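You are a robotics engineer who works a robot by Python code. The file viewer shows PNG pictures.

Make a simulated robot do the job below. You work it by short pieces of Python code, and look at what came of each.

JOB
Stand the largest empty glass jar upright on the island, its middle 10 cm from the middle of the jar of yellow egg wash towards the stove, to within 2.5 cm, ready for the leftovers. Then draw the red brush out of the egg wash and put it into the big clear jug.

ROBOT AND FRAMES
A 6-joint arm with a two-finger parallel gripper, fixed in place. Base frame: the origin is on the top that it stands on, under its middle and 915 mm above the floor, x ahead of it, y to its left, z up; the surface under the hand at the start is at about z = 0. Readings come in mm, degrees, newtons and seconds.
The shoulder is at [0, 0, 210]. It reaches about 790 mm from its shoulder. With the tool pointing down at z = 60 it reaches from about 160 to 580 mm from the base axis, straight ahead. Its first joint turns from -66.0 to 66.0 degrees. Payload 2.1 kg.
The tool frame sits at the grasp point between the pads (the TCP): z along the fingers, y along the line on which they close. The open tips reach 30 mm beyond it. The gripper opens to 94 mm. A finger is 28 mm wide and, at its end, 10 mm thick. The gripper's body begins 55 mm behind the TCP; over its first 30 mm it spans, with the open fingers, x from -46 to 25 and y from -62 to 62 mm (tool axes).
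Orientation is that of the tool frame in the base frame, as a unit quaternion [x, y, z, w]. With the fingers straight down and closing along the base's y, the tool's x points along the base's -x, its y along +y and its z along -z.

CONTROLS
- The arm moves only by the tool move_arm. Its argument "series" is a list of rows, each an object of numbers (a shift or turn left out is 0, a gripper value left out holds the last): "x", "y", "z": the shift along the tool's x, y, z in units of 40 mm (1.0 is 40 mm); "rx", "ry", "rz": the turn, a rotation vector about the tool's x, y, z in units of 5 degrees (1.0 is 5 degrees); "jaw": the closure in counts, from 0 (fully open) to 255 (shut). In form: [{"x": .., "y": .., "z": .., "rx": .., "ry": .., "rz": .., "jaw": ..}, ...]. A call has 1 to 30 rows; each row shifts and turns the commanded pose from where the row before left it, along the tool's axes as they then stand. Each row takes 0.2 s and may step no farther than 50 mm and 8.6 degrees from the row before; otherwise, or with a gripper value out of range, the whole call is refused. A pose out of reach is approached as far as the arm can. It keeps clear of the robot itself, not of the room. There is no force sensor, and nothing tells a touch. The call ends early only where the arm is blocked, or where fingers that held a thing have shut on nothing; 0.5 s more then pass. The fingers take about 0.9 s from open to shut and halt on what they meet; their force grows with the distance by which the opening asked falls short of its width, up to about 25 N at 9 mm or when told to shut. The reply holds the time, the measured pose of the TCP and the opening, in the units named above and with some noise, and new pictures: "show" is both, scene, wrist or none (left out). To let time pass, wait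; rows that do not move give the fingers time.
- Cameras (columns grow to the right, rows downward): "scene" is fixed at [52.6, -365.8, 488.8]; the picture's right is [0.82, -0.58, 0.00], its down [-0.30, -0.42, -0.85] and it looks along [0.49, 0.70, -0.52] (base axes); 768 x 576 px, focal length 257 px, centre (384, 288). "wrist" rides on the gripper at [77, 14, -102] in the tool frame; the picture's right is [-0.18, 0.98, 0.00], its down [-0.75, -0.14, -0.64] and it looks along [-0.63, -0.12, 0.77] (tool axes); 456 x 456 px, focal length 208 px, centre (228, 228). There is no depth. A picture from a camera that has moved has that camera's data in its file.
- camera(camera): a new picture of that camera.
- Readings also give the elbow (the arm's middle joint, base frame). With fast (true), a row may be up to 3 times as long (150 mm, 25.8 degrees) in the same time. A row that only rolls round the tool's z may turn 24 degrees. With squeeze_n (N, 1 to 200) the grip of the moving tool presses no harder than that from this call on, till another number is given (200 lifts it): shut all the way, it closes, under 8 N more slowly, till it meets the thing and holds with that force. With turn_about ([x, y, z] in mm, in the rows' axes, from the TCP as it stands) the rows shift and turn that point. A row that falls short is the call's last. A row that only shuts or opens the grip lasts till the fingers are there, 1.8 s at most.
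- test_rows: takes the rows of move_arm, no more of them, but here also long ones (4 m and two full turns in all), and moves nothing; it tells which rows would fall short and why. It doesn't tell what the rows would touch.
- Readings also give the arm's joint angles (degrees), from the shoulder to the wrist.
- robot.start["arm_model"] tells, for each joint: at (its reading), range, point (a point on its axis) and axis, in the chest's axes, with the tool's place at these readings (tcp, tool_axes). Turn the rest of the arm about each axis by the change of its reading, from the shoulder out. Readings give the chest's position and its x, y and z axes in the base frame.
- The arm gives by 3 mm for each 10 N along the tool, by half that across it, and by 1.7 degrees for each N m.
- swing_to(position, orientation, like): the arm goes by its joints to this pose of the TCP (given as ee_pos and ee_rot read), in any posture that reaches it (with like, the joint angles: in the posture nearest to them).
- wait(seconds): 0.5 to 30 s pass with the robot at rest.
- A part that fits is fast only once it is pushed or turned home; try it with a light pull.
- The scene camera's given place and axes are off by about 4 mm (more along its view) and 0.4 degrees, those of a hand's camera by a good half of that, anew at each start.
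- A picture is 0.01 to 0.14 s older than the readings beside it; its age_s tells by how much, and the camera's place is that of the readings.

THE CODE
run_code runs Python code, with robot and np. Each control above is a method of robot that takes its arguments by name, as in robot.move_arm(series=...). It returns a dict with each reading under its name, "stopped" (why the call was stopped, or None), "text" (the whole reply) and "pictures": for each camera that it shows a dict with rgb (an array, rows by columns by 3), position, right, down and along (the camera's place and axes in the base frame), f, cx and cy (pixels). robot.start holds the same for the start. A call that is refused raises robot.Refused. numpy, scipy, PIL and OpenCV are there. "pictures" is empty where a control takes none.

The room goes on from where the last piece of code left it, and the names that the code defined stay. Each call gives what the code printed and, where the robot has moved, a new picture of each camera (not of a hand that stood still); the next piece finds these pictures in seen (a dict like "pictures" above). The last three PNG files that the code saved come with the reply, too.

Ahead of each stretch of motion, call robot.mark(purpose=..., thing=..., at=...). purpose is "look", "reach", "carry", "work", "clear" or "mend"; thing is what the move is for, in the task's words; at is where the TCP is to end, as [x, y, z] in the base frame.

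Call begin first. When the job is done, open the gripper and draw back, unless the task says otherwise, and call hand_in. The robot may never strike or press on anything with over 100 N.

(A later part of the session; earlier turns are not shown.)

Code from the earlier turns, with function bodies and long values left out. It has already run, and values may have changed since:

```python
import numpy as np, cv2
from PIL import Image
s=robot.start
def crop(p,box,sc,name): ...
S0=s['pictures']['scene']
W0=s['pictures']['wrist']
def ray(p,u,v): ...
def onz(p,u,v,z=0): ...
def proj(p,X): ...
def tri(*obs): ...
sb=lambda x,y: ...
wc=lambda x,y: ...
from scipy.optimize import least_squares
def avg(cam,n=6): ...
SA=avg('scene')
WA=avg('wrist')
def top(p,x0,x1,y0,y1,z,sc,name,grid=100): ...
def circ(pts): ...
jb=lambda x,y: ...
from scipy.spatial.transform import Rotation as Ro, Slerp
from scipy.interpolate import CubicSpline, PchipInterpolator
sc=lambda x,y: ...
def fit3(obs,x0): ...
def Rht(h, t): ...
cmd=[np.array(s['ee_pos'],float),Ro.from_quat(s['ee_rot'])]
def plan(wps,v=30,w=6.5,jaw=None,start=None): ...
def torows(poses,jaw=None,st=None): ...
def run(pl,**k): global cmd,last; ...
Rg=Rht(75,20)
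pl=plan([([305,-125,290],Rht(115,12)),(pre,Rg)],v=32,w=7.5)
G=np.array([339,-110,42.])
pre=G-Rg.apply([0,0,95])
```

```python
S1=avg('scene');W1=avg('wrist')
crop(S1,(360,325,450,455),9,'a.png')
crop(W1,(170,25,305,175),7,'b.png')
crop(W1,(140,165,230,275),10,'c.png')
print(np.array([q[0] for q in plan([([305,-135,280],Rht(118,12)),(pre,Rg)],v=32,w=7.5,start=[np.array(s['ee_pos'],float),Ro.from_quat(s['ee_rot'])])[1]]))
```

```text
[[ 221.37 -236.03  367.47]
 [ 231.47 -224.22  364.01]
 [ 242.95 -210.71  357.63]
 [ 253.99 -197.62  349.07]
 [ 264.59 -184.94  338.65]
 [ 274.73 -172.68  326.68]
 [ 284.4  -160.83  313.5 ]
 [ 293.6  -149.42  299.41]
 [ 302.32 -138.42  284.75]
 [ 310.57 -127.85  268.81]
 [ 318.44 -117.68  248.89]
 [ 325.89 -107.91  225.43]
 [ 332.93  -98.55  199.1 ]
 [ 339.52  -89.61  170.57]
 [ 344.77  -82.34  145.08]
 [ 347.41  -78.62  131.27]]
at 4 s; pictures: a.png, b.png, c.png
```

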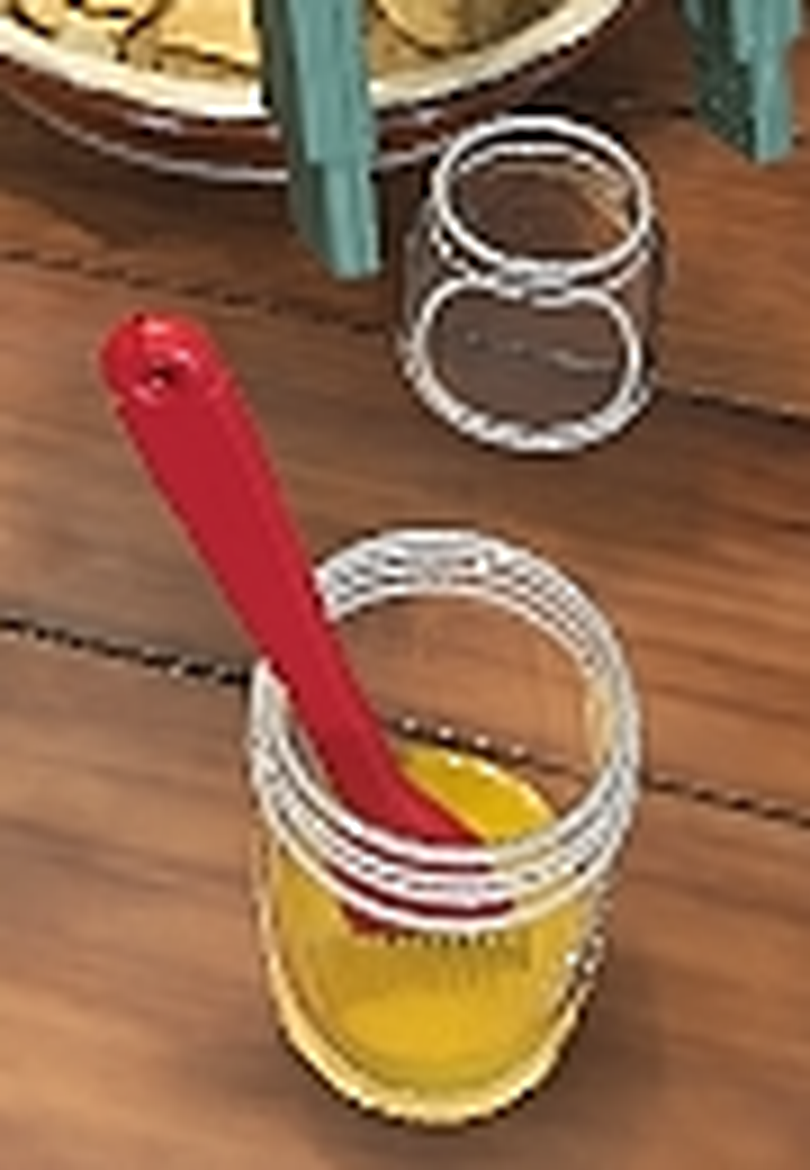

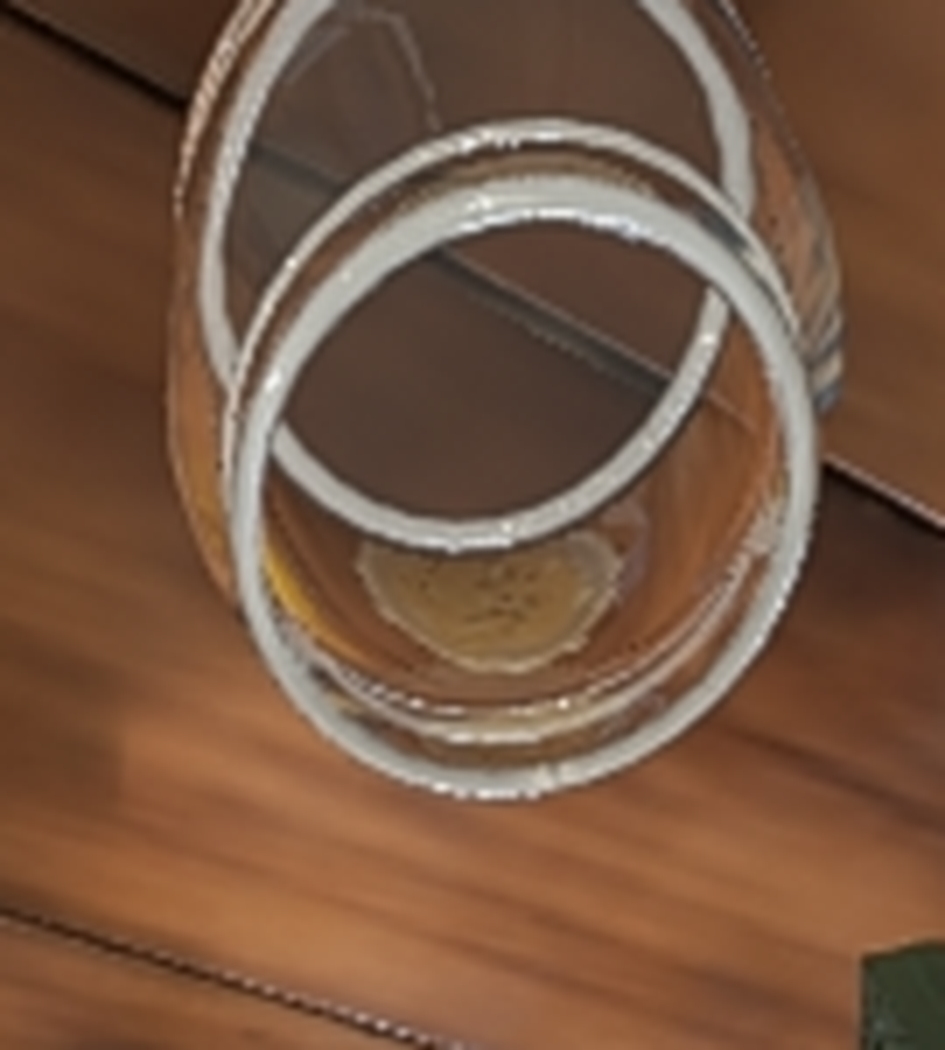

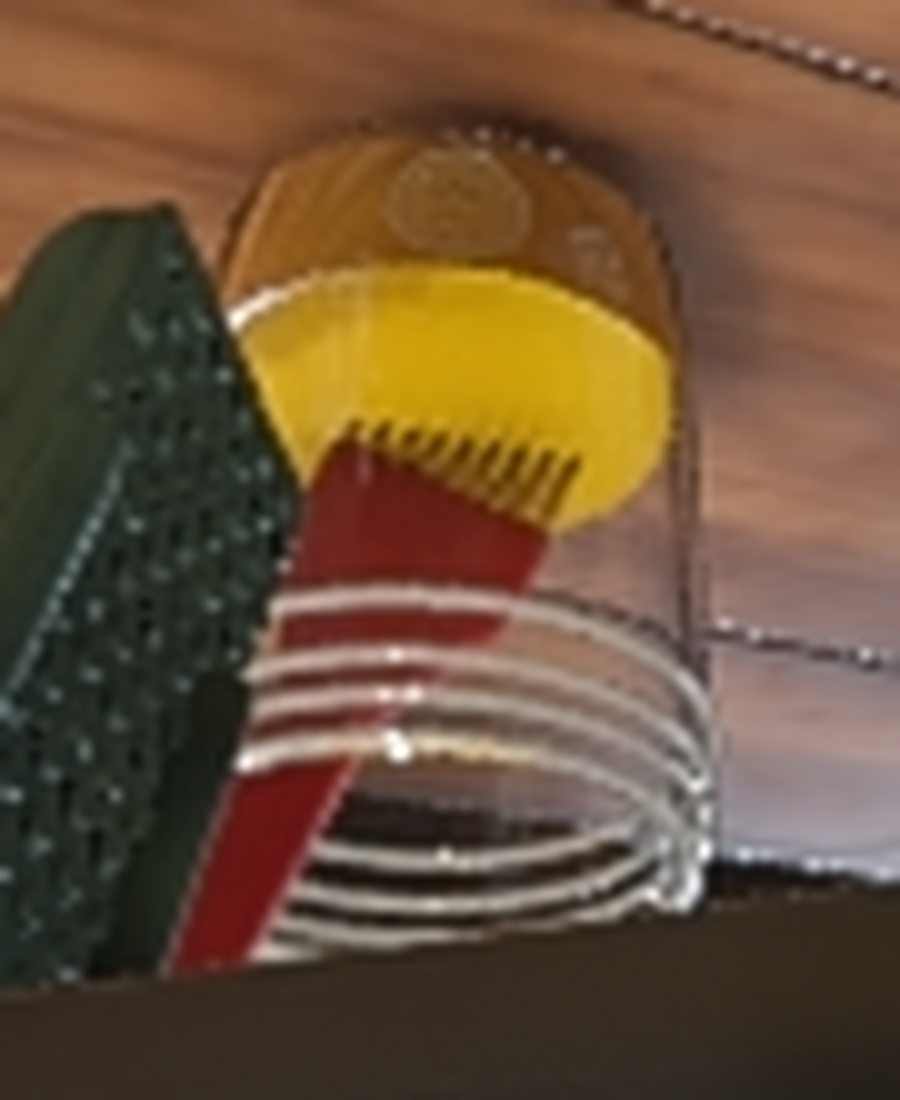

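```python
import time
prev=W1['rgb']
for i in range(4):
    r=robot.camera(camera='wrist');im=r['pictures']['wrist']['rgb'].astype(float)
    print(r.get('time'),np.abs(im-prev)[0:170,170:310].mean(),(np.abs(im-prev).max(2)>40).sum());prev=im;time.sleep(.4)
```

```text
None 2.1433216619981326 0
None 5.347591036414566 0
None 14.843389355742296 0
None 2.705 0
at 4 s; pictures: none, as the robot has not moved
```

```python
s1=lambda x,y:(S1,360+x/9,325+y/9)
w1=lambda x,y:(W1,170+x/7,25+y/7)
print('rim',fit3([s1(*q) for q in [(438,195),(470,140),(535,120),(610,143),(648,205),(620,255),(550,272),(475,250)]]+[w1(*q) for q in [(248,520),(275,385),(350,275),(480,205),(620,205),(740,275),(802,450),(765,610),(650,735),(490,787),(350,735),(275,640)]],[350,-70,68,28]))
print('bot',fit3([s1(*q) for q in [(420,350),(450,295),(530,275),(610,305),(635,360),(605,420),(530,440),(450,410)]]+[w1(*q) for q in [(210,280),(235,140),(310,10),(660,10),(735,150),(710,340),(620,470),(470,535),(320,480),(235,385)]],[350,-70,4,30]))
print([onz(*w1(*q),45) for q in [(168,400),(843,340)]])
print(W1['position'])
crop(W1,(0,0,456,456),2.5,'a.png');crop(S1,(320,260,480,400),7,'b.png')
# pie rim
print('pie',fit3([(S0,*q) for q in [(344.5,310),(356,291),(385,283),(420,292),(436,312),(425,330),(392,339),(360,329)]]+[(W0,x/3,y/3) for x,y in [(1030,560),(1090,450),(1200,365),(1320,330),(1280,630),(1170,668)]],[420,90,60,120]))
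```

```text
rim (array([374.5 , -53.38,  59.75,  26.47]), array([-1.8, -1.5,  1.9,  3.2,  2.9,  2.2,  0.5, -0.6,  0.8,  0.9,  0.8,
       -0. , -0.9, -1.4, -2.6, -2.8, -2.2, -0.3,  0.2,  0.6]))
bot (array([373.69, -54.79,   2.71,  29.22]), array([-2.3, -2.1,  0. ,  3. ,  1.8,  0.9, -0.1, -1.1,  2.2,  1.1,  0.6,
       -1.3, -0.6, -1.5, -1.7, -0.9, -0.2,  2.1]))
[array([345.92, -33.48,  45.  ]), array([404.75, -57.26,  45.  ])]
[387.1  23.3 198.4]
pie (array([389.95,  86.03,  86.54, 121.15]), array([-2. ,  3.6,  4.9, -4.1,  2.4,  5.1,  5. , -5.1, -3.3, -1. ,  0.3,
       -0.8, -1.1, -3.9]))
at 4 s; pictures: a.png, b.png
```

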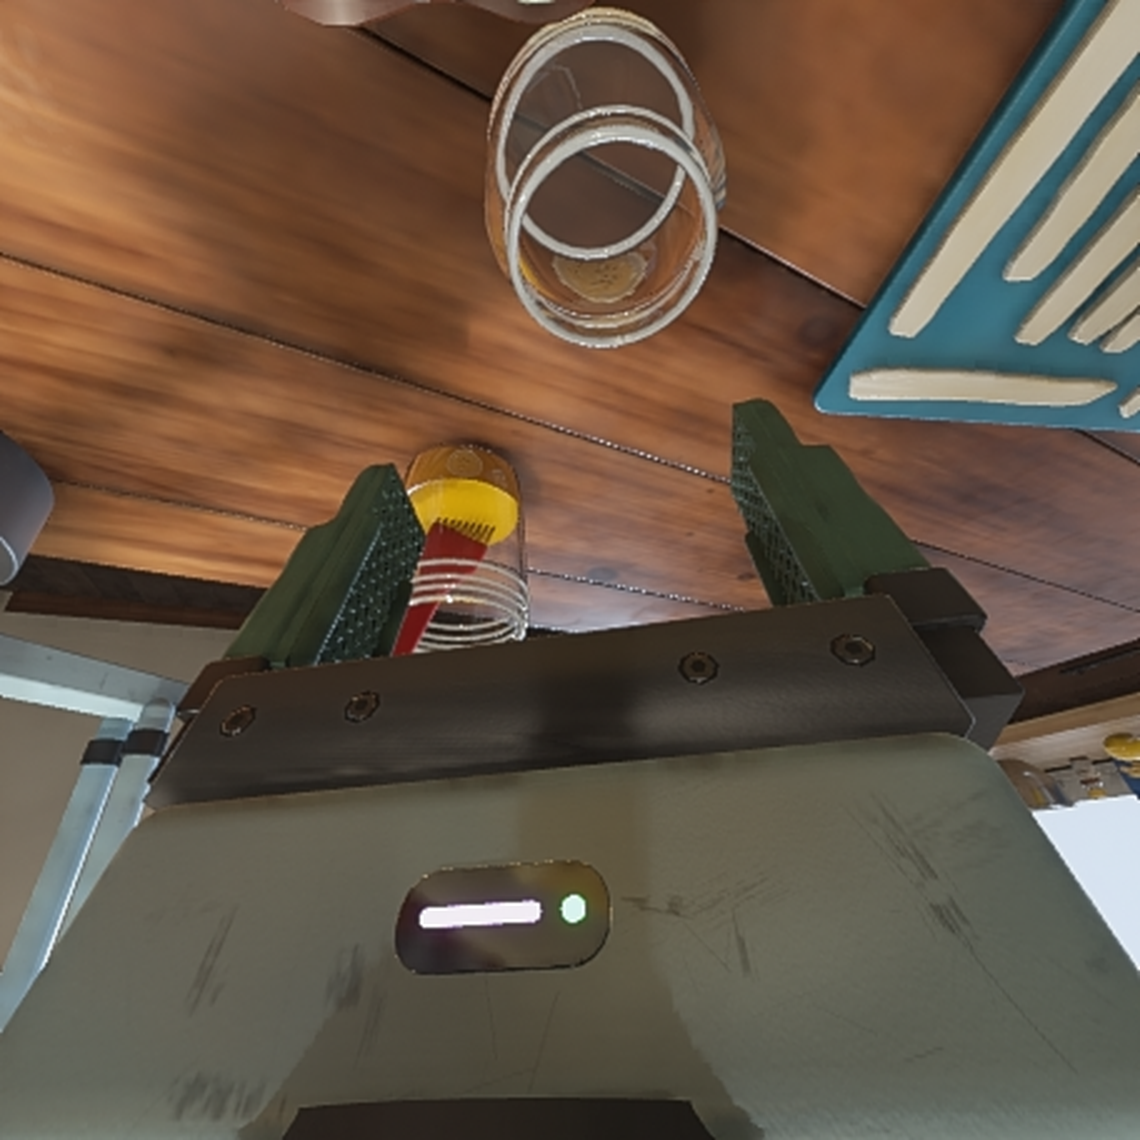

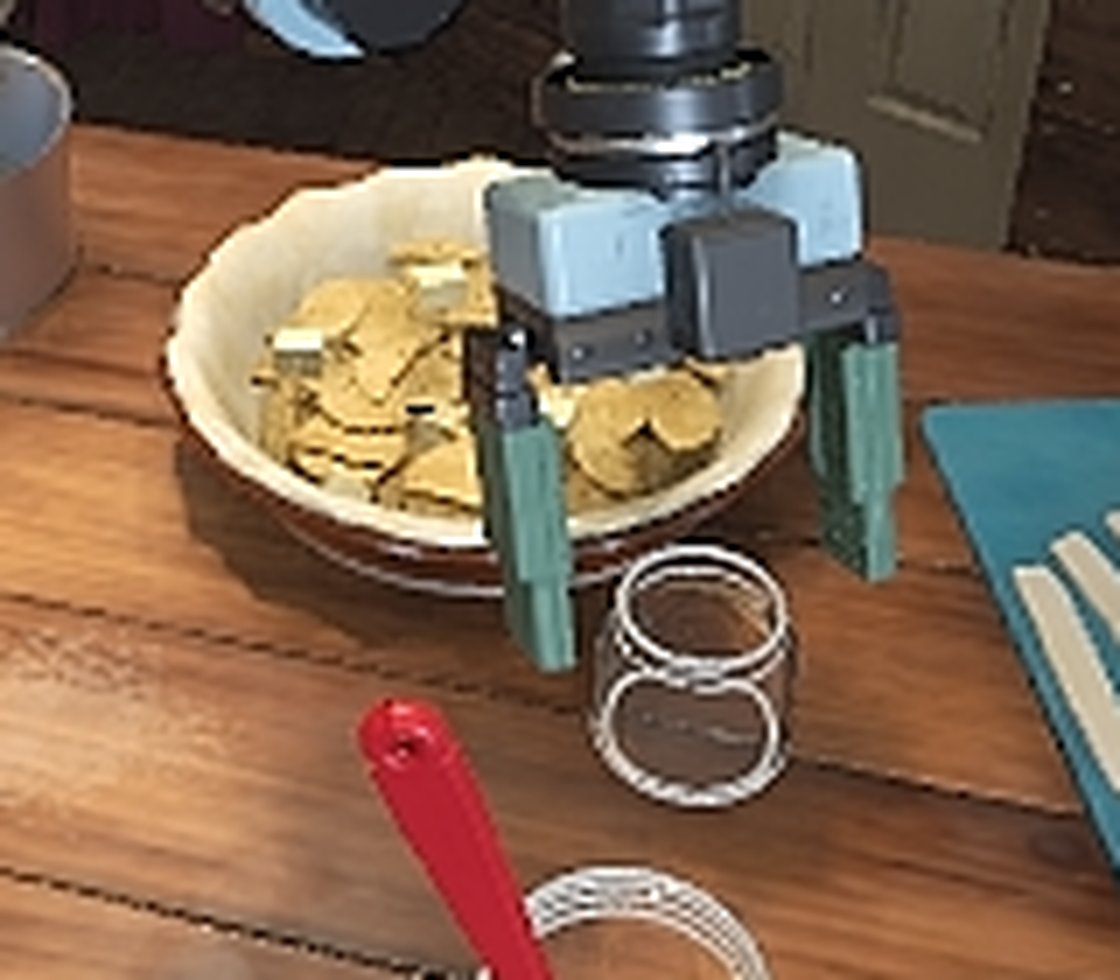

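```python
sp=lambda x,y:(S1,320+x/7,260+y/7)
rimS=[sp(*q) for q in [(160,350),(185,420),(250,485),(340,535),(450,555),(600,545),(720,490),(800,400),(180,295),(270,212),(400,168),(480,160)]]
rimW=[(W1,x/2.5,y/2.5) for x,y in [(325,25),(530,20),(290,8),(430,8)]]
rim0=[(W0,x/3,y/3) for x,y in [(1025,555),(1080,445),(1195,355),(1310,322),(1280,630),(1170,668)]]
for z in (40,50,60,70,80,90):
    print(z,circ([onz(*o,z) for o in rimS]),circ([onz(*o,z) for o in rim0]),[onz(*o,z)[:2] for o in rimW[:2]])
print('base',circ([onz(*sp(*q),2) for q in [(285,515),(330,555),(400,583),(470,593),(590,582),(680,538)]]))
print(fit3(rimS+rimW+rim0,[420,90,60,120]))
# hand camera housing from start picture, on the plane tool-y = 14
R0=Ro.from_quat(s['ee_rot']);P0=np.array(s['ee_pos'])
def ontool(u,v,y):
    o,d=ray(S0,u,v);o=R0.inv().apply(o-P0);d=R0.inv().apply(d);return o+d*(y-o[1])/d[1]
for q in [(320,135),(354,176),(386,147),(354,104),(350,85),(430,100),(550,100),(433,150),(532,150)]:print(q,ontool(*q,14),ontool(*q,0))
for q in [(507,170),(566,160),(508,218),(552,205)]:print(q,ontool(*q,-45))
```

```text
40 (array([429.06, 137.2 , 138.63]), np.float64(3.457574642802939)) (array([415.58, 123.63, 137.76]), np.float64(2.6309102539830747)) [array([333.25,   8.74]), array([372.72,  -9.5 ])]
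50 (array([420.67, 125.99, 135.54]), np.float64(3.3805342204749422)) (array([409.09, 115.4 , 134.53]), np.float64(2.569296418757716)) [array([336.65,   9.66]), array([373.63,  -7.43])]
60 (array([412.29, 114.79, 132.45]), np.float64(3.303493778662471)) (array([402.61, 107.18, 131.3 ]), np.float64(2.50768261201884)) [array([340.05,  10.58]), array([374.54,  -5.36])]
70 (array([403.9 , 103.58, 129.36]), np.float64(3.2264533476675723)) (array([396.12,  98.95, 128.08]), np.float64(2.446068789468967)) [array([343.45,  11.5 ]), array([375.44,  -3.29])]
80 (array([395.51,  92.37, 126.27]), np.float64(3.149412912996681)) (array([389.63,  90.72, 124.85]), np.float64(2.384454965144883)) [array([346.85,  12.42]), array([376.35,  -1.22])]
90 (array([387.12,  81.16, 123.18]), np.float64(3.072372483172501)) (array([383.15,  82.5 , 121.62]), np.float64(2.322841136272956)) [array([350.25,  13.34]), array([377.26,   0.85])]
base (array([418.31, 119.5 , 100.96]), np.float64(0.7755347421710468))
(array([411.47, 119.38,  54.21, 132.91]), array([-2.9, -6. , -5.8, -1.4, -0.8,  0. , -2.5, -0.4, -3.4,  0.7,  6.4,
        9.4, -1.2, -1.5, -2.6, -4.8,  6.2, 11.5,  9.5,  2.6, -6.9, -6. ]))
(320, 135) [ 103.72   14.   -119.07] [ 109.73    0.   -119.24]
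(354, 176) [ 86.17  14.   -99.03] [  93.97    0.   -101.24]
(386, 147) [  63.97   14.   -112.69] [  74.03    0.   -113.51]
(354, 104) [  83.7    14.   -132.21] [  91.75    0.   -131.04]
(350, 85) [  85.36   14.   -139.63] [  93.23    0.   -137.7 ]
(430, 100) [  31.91   14.   -136.12] [  45.23    0.   -134.55]
(550, 100) [-106.27   14.   -142.22] [ -78.9     0.   -140.03]
(433, 150) [  26.     14.   -109.79] [  39.91    0.   -110.9 ]
(532, 150) [ -98.27   14.   -105.3 ] [ -71.71    0.   -106.86]
(507, 170) [  32.42  -45.   -103.82]
(566, 160) [ -29.16  -45.   -104.96]
(508, 218) [ 20.5  -45.   -77.84]
(552, 205) [-30.25 -45.   -77.86]
at 4 s; pictures: none, as the robot has not moved
```

```python
G=np.array([374.5,-54,41.])
robot.mark(purpose="reach",thing="largest empty glass jar",at=G.tolist())
r=run(plan([([372.5,-56,100],Rg),(G,Rg)],v=18))
```

```text
time: 5.9
ee_pos: [372.8, -53.6, 41.7]
ee_rot: [0.781, 0.601, -0.137, 0.104]
width: 94.0
joint angles: [-1.6, 32.6, 0.0, 141.4, -18.9, 95.7, 105.5]
elbow: [133.0, 4.3, 421.0]
joints allow a turn about the tool's z of: [60.0, -270.0]
chest position: [-0.7, -0.2, 210.6]
chest axes: [[1.0, 0.0, 0.0], [0.0, 1.0, 0.0], [0.0, 0.0, 1.0]]
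err [-1.7  0.4  0.7] [ 0.07  0.2  -0.17] None
at 6 s; pictures: scene, wrist
```

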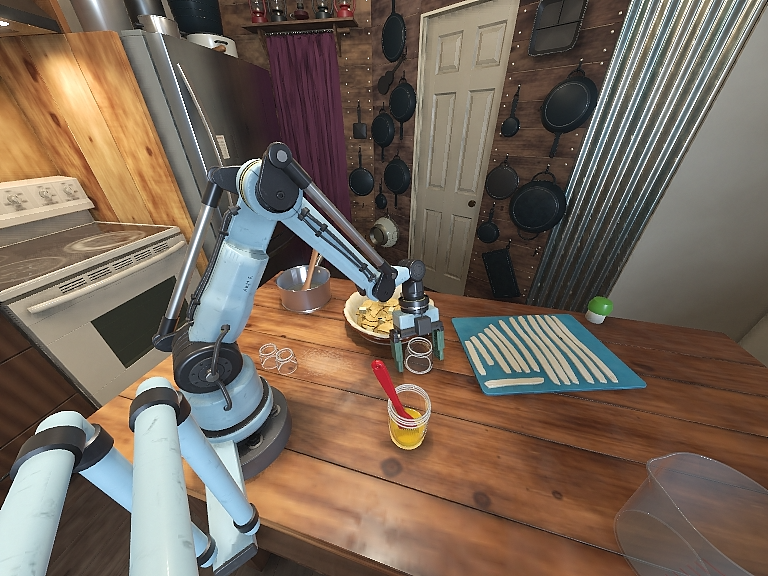

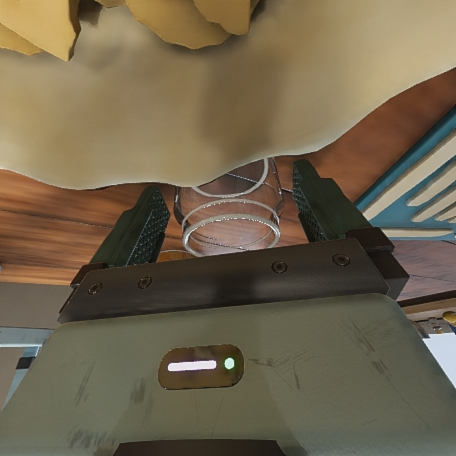

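```python
S2=seen['scene']
r=robot.move_arm(series=[{'jaw':255}],squeeze_n=18);print(r['text'])
crop(S2,(0,180,220,330),6,'a.png')
E=np.array([241.5,-170.5])
c={n:onz(S2,*q)[:2] for n,q in dict(FL=(-2,294),FR=(176,227),BR=(95,222)).items()}
c['mid']=(c['FL']+c['BR'])/2;c['front']=(c['FL']+c['FR'])/2
for n,q in c.items():print(n,q,np.degrees(np.arctan2(*(q-E)[::-1])))
T=np.r_[E+100*np.array([np.cos(np.radians(119)),np.sin(np.radians(119))]),41];print(T)
Rp=Rht(98,20)
pl=plan([([364,-57,72],Rg),([270,-52,82],Rht(87,20)),([T[0]+4,T[1]+5,68],Rp),(T+[0,0,12],Rp)],v=22)
print(np.array([q[0] for q in pl[1]]),[round(np.linalg.norm(q[0][:2]-E)) for q in pl[1]]);print(robot.test_rows(series=pl[0]))
```

```text
time: 7.5
ee_pos: [372.8, -53.7, 41.4]
ee_rot: [0.781, 0.6, -0.137, 0.103]
width: 66.8
joint angles: [-1.6, 32.6, 0.0, 141.5, -18.9, 95.7, 105.5]
elbow: [133.0, 4.3, 421.0]
joints allow a turn about the tool's z of: [60.0, -270.0]
chest position: [-0.7, -0.2, 210.6]
chest axes: [[1.0, 0.0, 0.0], [0.0, 1.0, 0.0], [0.0, 0.0, 1.0]]
FL [-614.28 1038.77] 125.28623341143134
FR [ -93.04 1575.38] 100.84744500679538
BR [-507.52 1989.94] 109.12118882064608
mid [-560.9  1514.36] 115.46563183856392
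front [-353.66 1307.07] 111.93931690926608
[193.02 -83.04  41.  ]
[[372.56 -55.22  52.35]
 [366.4  -56.87  69.7 ]
 [354.51 -56.64  75.07]
 [335.06 -55.35  78.31]
 [311.35 -53.71  80.51]
 [286.99 -52.39  81.72]
 [265.3  -52.19  81.95]
 [242.46 -56.75  80.47]
 [219.85 -65.08  77.  ]
 [202.42 -74.09  71.59]
 [194.91 -80.17  63.22]
 [193.02 -83.04  53.  ]] [175, 169, 160, 148, 136, 127, 121, 114, 108, 104, 102, 100]
{'stopped': None, 'text': 'every row is in reach', 'every row is in reach': '', 'pictures': {}}
at 8 s; pictures: scene, wrist, a.png
```

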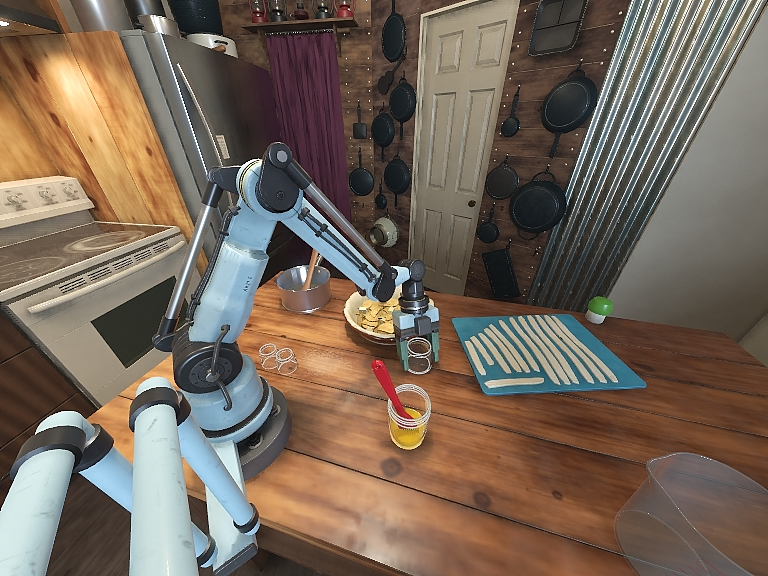

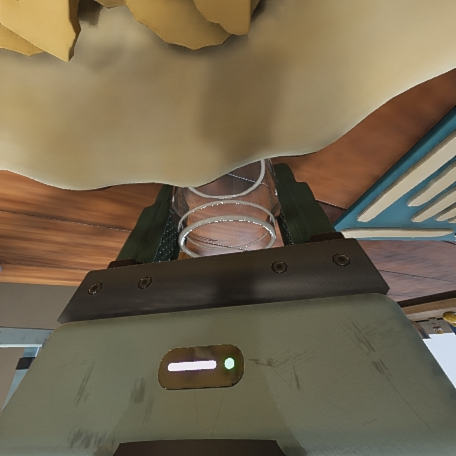

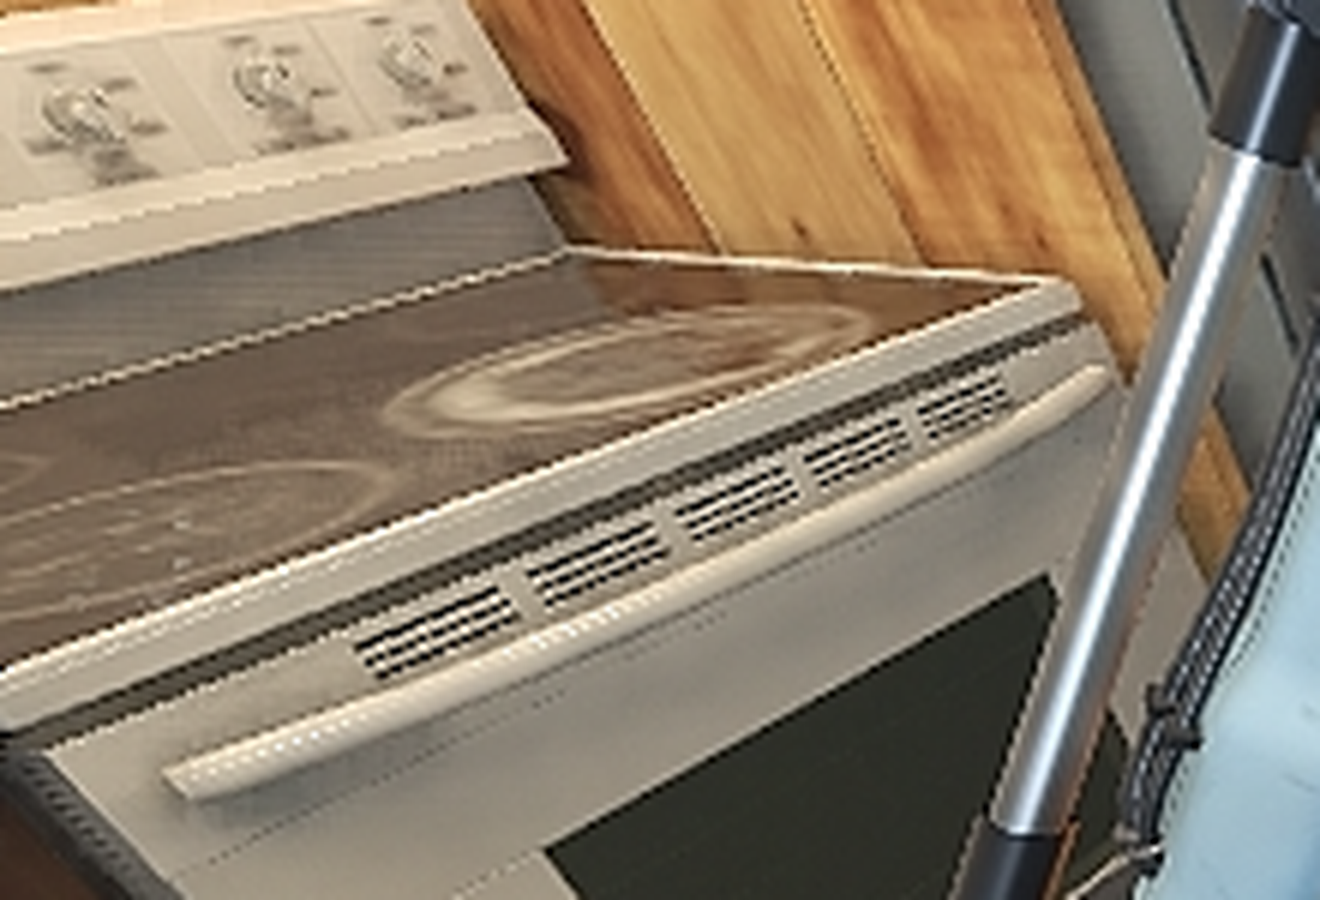

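```python
W2=seen['wrist']
robot.mark(purpose="carry",thing="largest empty glass jar",at=T.tolist())
r=run(pl)
S3=avg('scene',3);W3=avg('wrist',3)
crop(W2,(150,120,310,280),6,'a.png');crop(W3,(150,120,310,280),6,'b.png');crop(S3,(310,320,450,460),8,'c.png')
```

```text
time: 10.3
ee_pos: [194.7, -81.7, 52.5]
ee_rot: [0.646, 0.744, -0.113, 0.13]
width: 66.8
joint angles: [4.9, -7.4, 0.0, 152.2, -19.4, 85.6, 77.8]
elbow: [-31.4, 4.5, 457.3]
joints allow a turn about the tool's z of: [90.0, -250.0]
chest position: [-0.7, -0.2, 210.6]
chest axes: [[1.0, 0.0, 0.0], [0.0, 1.0, 0.0], [0.0, 0.0, 1.0]]
err [ 1.68  1.34 -0.5 ] [-0.01  0.17 -0.06] None
at 10 s; pictures: scene, wrist, a.png, b.png, c.png
```

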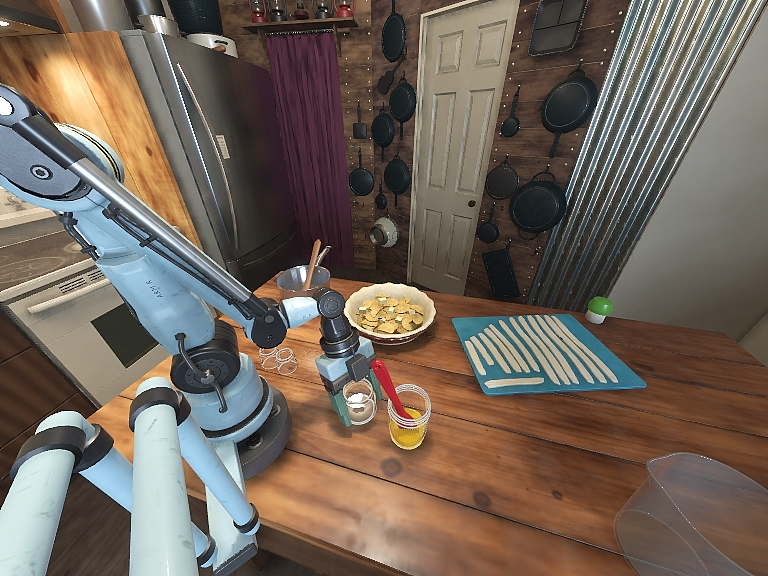

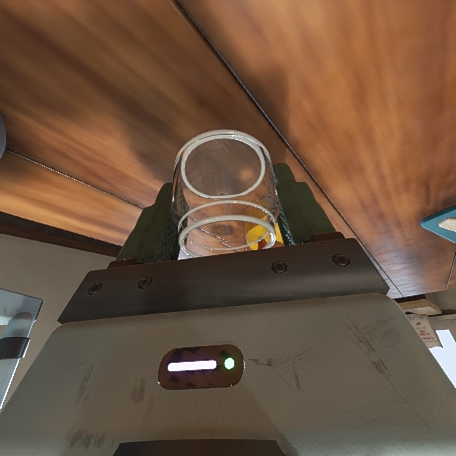

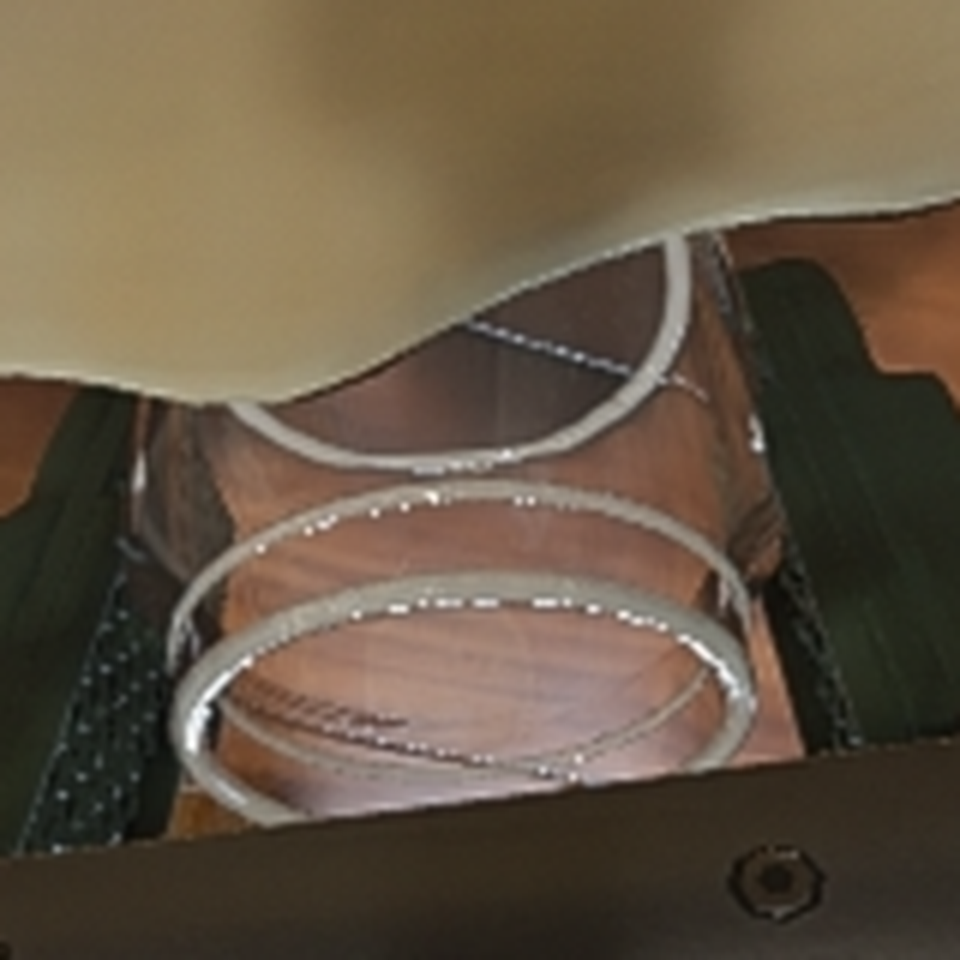

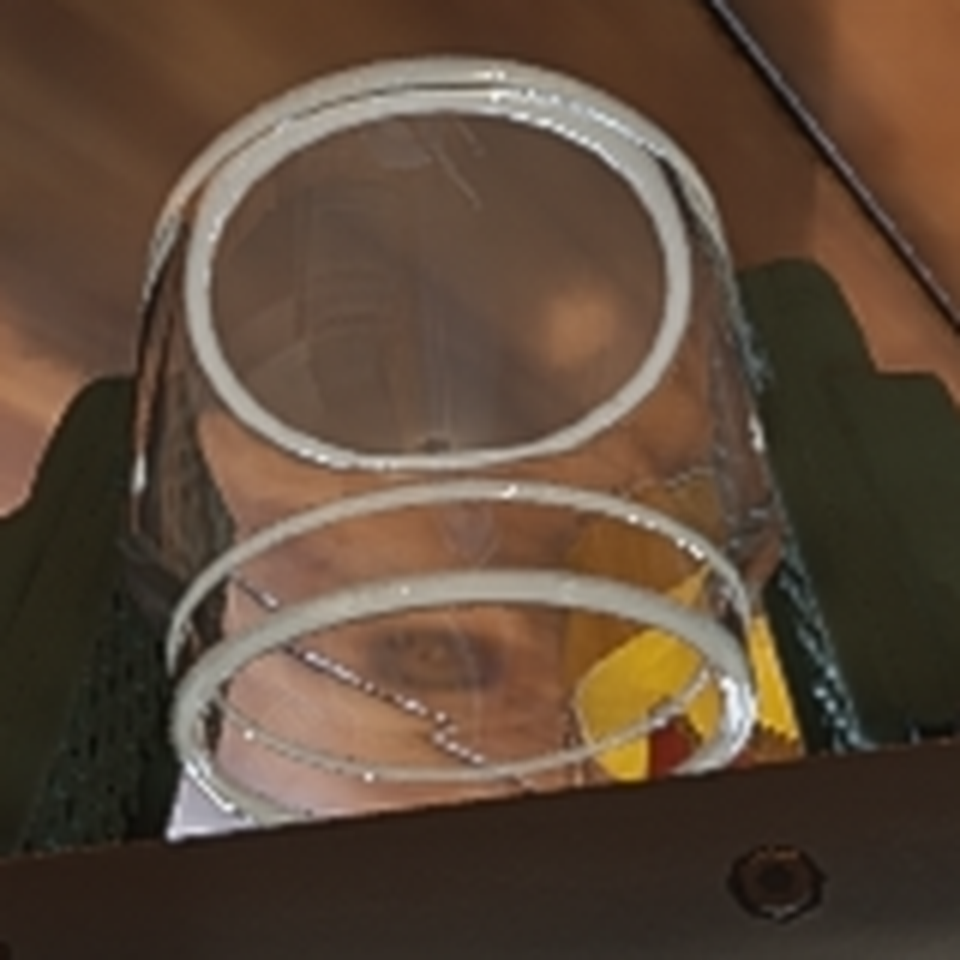

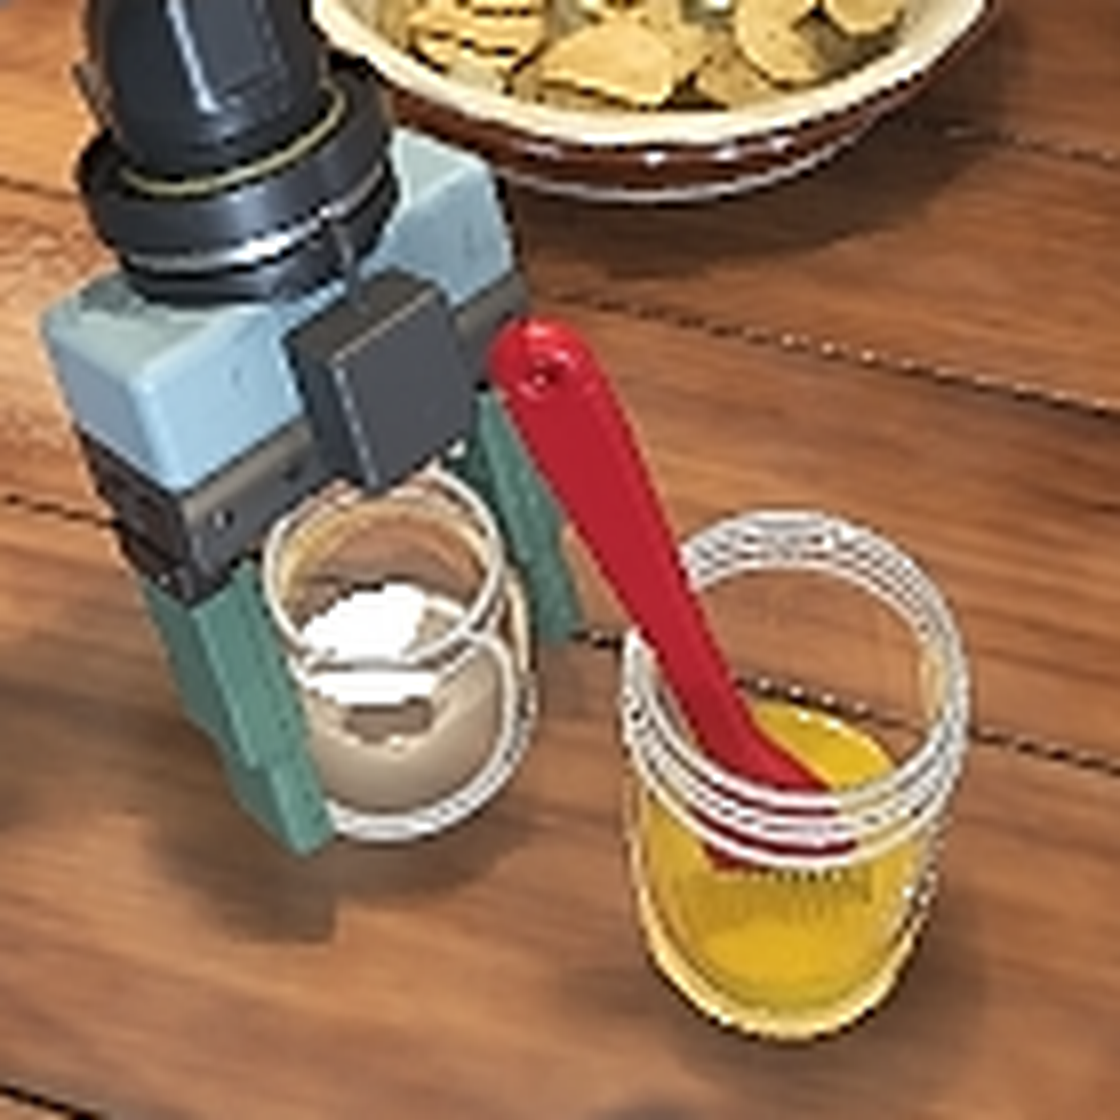

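```python
s3=lambda x,y:(S3,310+x/8,320+y/8)
w3=lambda x,y:(W3,150+x/6,120+y/6)
rs=[s3(*q) for q in [(268,570),(295,510),(450,483),(497,550),(470,630),(385,668),(300,640)]]
rw=[w3(*q) for q in [(182,720),(240,650),(350,602),(480,585),(620,602),(715,655),(742,710),(700,760),(230,795)]]
print('rim',fit3(rs+rw,[194,-82,72,27]))
print('bot',circ([onz(*w3(*q),15) for q in [(198,280),(240,165),(340,112),(450,98),(580,130),(660,210),(675,310),(600,425),(430,462),(270,425)]]))
for z in(70,73,76):print(z,circ([onz(*o,z) for o in rs]),circ([onz(*o,z) for o in rw]))
wb=lambda x,y:(W1,140+x/10,165+y/10)
print('egg rim',fit3([sc(*q) for q in [(322,620),(420,460),(530,432),(650,470),(750,580),(765,670),(700,790),(570,828),(440,790),(350,700)]]+[wc(*q) for q in [(270,460),(310,355),(400,280),(480,262),(595,400),(560,515),(440,603),(370,603),(295,545)]]+[wb(*q) for q in [(250,762),(400,745),(550,760),(650,808),(692,870)]],[240,-170,104,33]))
print('head corner L',tri(sc(430,915),wb(348,436),wc(408,288)))
print('head corner R',tri(sc(628,885),wb(550,535),wc(325,420)))
print('hole',tri(sc(195,238),wc(705,238)))
print('end',tri(sc(170,170),wc(780,215)))
# plane fit through silhouettes
def onplane(o,p0,n):
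    c,d=ray(*o);return c+d*((p0-c)@n)/(d@n)
for h in (135,140,145,150):
    n=np.array([-np.sin(np.radians(h)),np.cos(np.radians(h)),0]);e=np.array([np.cos(np.radians(h)),np.sin(np.radians(h)),0]);p0=np.r_[E,0]
    f=lambda o:np.array([(onplane(o,p0,n)-p0)@e,onplane(o,p0,n)[2]]).round(0)
    print(h,'S',[f(sc(*q)) for q in [(170,175),(195,238),(130,240),(268,205),(260,420),(440,730)]],'W0',[f(wc(*q)) for q in [(775,215),(600,300),(460,338)]],'W1',[f(wb(*q)) for q in [(210,965),(290,780),(450,485),(348,436),(550,535)]])
```

```text
rim (array([193.05, -80.7 ,  69.58,  26.52]), array([-0.2,  0.8,  2. ,  1.4,  1.2, -0. , -1.2,  0.5,  0.2,  0.3,  0. ,
       -0.6, -1.4, -0.8, -1.9, -0.2]))
bot (array([192.91, -79.18,  28.28]), np.float64(1.5277770193527722))
70 (array([194.25, -80.68,  27.18]), np.float64(0.5247489223814732)) (array([192.25, -79.23,  25.68]), np.float64(0.6205484447914493))
73 (array([193.24, -82.72,  26.99]), np.float64(0.5209899756923768)) (array([192.3 , -73.18,  24.2 ]), np.float64(0.5849529318138451))
76 (array([192.22, -84.76,  26.79]), np.float64(0.517231029500465)) (array([192.36, -67.13,  22.73]), np.float64(0.549357419125684))
egg rim (array([ 245.46, -166.54,   93.11,   33.57]), array([-0.4,  1.4,  2.8,  2.2,  2. ,  1.7,  0.9, -1.2, -2.5, -2. ,  1.9,
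        1. ,  0.9,  1.7, -1.6, -3.9, -3.2, -1.6,  0.2,  1.5,  1. ,  0.8,
       -1.5, -2.2]))
head corner L (array([ 229.1, -162.2,   24.1]), [array([-0.7,  0.3]), array([-0.7, -0. ]), array([-0.5,  1.3])])
head corner R (array([ 251.3, -183.1,   36.9]), [array([-1.5,  1.3]), array([0.7, 0.6]), array([0.5, 1.5])])
hole (array([ 195.7, -145.6,  193.5]), [array([-0.8,  0. ]), array([-0.7,  1.2])])
end (array([ 194.5, -139. ,  201.4]), [array([-1.9, -0. ]), array([-1.7,  2.7])])
135 S [array([ 55., 189.]), array([ 52., 177.]), array([ 61., 175.]), array([ 41., 185.]), array([ 42., 140.]), array([14., 72.])] W0 [array([ 61., 170.]), array([ 38., 129.]), array([18., 71.])] W1 [array([ 24., 104.]), array([17., 79.]), array([-0., 32.]), array([14., 26.]), array([-14.,  38.])]
140 S [array([ 54., 194.]), array([ 51., 182.]), array([ 60., 181.]), array([ 41., 189.]), array([ 42., 145.]), array([14., 74.])] W0 [array([ 60., 183.]), array([ 38., 139.]), array([18., 77.])] W1 [array([ 24., 103.]), array([17., 78.]), array([-0., 32.]), array([14., 25.]), array([-14.,  38.])]
145 S [array([ 54., 199.]), array([ 51., 187.]), array([ 60., 187.]), array([ 41., 193.]), array([ 42., 149.]), array([14., 76.])] W0 [array([ 59., 197.]), array([ 39., 149.]), array([18., 83.])] W1 [array([ 25., 102.]), array([17., 78.]), array([-0., 32.]), array([14., 24.]), array([-14.,  39.])]
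150 S [array([ 54., 204.]), array([ 51., 192.]), array([ 59., 192.]), array([ 41., 197.]), array([ 42., 154.]), array([14., 77.])] W0 [array([ 59., 210.]), array([ 39., 159.]), array([19., 89.])] W1 [array([ 25., 102.]), array([18., 77.]), array([-0., 32.]), array([14., 23.]), array([-14.,  40.])]
at 10 s; pictures: none, as the robot has not moved
```

```python
E=np.array([244,-168.]);T=np.array([195,-83,40.8])
robot.mark(purpose="carry",thing="largest empty glass jar",at=T.tolist())
r=run(torows([(T+[-.5,0,5],Rp),(T+[0,0,1.5],Rp),(T,Rp)]))
up=np.array([186,-72,225.]);Ru=Rht(118,17)
robot.mark(purpose="clear",thing="largest empty glass jar",at=up.tolist())
r=robot.move_arm(series=[{'jaw':15}]);print(r['width'])
pl=plan([([193,-72,105],Rp),(up,Ru)],v=28)
t=robot.test_rows(series=pl[0])['text'];print(t)
if r['width']>82 and t.startswith('every'): r=run(pl)
```

```text
time: 11.2
ee_pos: [195.5, -81.8, 40.9]
ee_rot: [0.646, 0.744, -0.113, 0.13]
width: 66.8
joint angles: [5.0, 0.1, 0.0, 160.0, -19.4, 85.6, 77.8]
elbow: [-1.6, 0.5, 461.7]
joints allow a turn about the tool's z of: [90.0, -250.0]
chest position: [-0.7, -0.2, 210.6]
chest axes: [[1.0, 0.0, 0.0], [0.0, 1.0, 0.0], [0.0, 0.0, 1.0]]
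err [0.5 1.2 0.1] [-0.01  0.17 -0.06] None
89.1
every row is in reach
time: 14.4
ee_pos: [185.6, -70.5, 225.1]
ee_rot: [0.508, 0.849, -0.075, 0.125]
width: 89.1
joint angles: [7.2, -48.4, 0.0, 81.6, -13.8, 80.3, 55.7]
elbow: [-187.4, 22.4, 376.2]
joints allow a turn about the tool's z of: [110.0, -220.0]
chest position: [-0.7, -0.2, 210.6]
chest axes: [[1.0, 0.0, 0.0], [0.0, 1.0, 0.0], [0.0, 0.0, 1.0]]
err [-0.4  1.5  0.1] [-0.04  0.24 -0.21] None
at 14 s; pictures: scene, wrist
```

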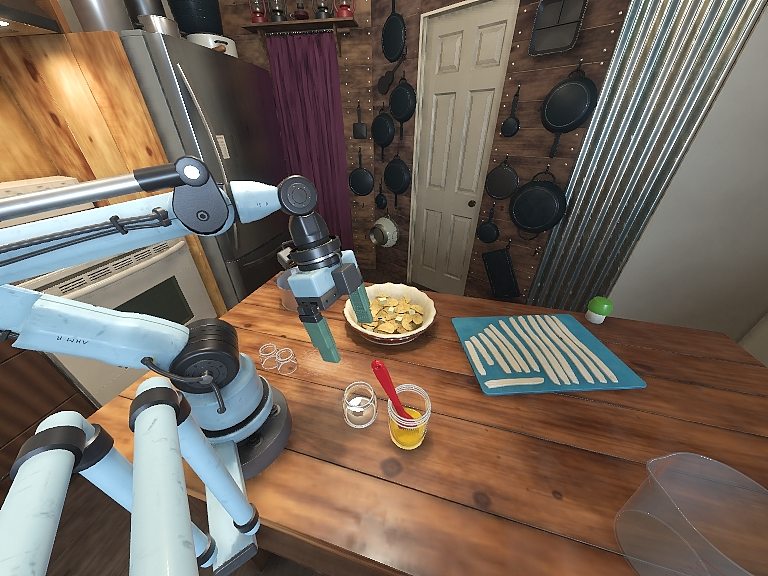

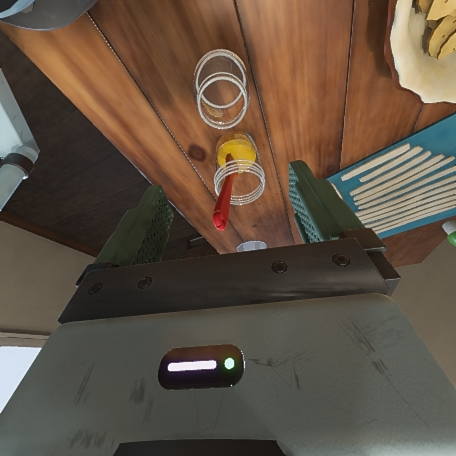

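```python
S4=avg('scene',3);W4=avg('wrist',3)
crop(W4,(195,125,285,260),9,'a.png');crop(W4,(180,40,265,135),10,'b.png');crop(S4,(335,350,440,455),10,'c.png')
```

```text
at 14 s; pictures: a.png, b.png, c.png
```

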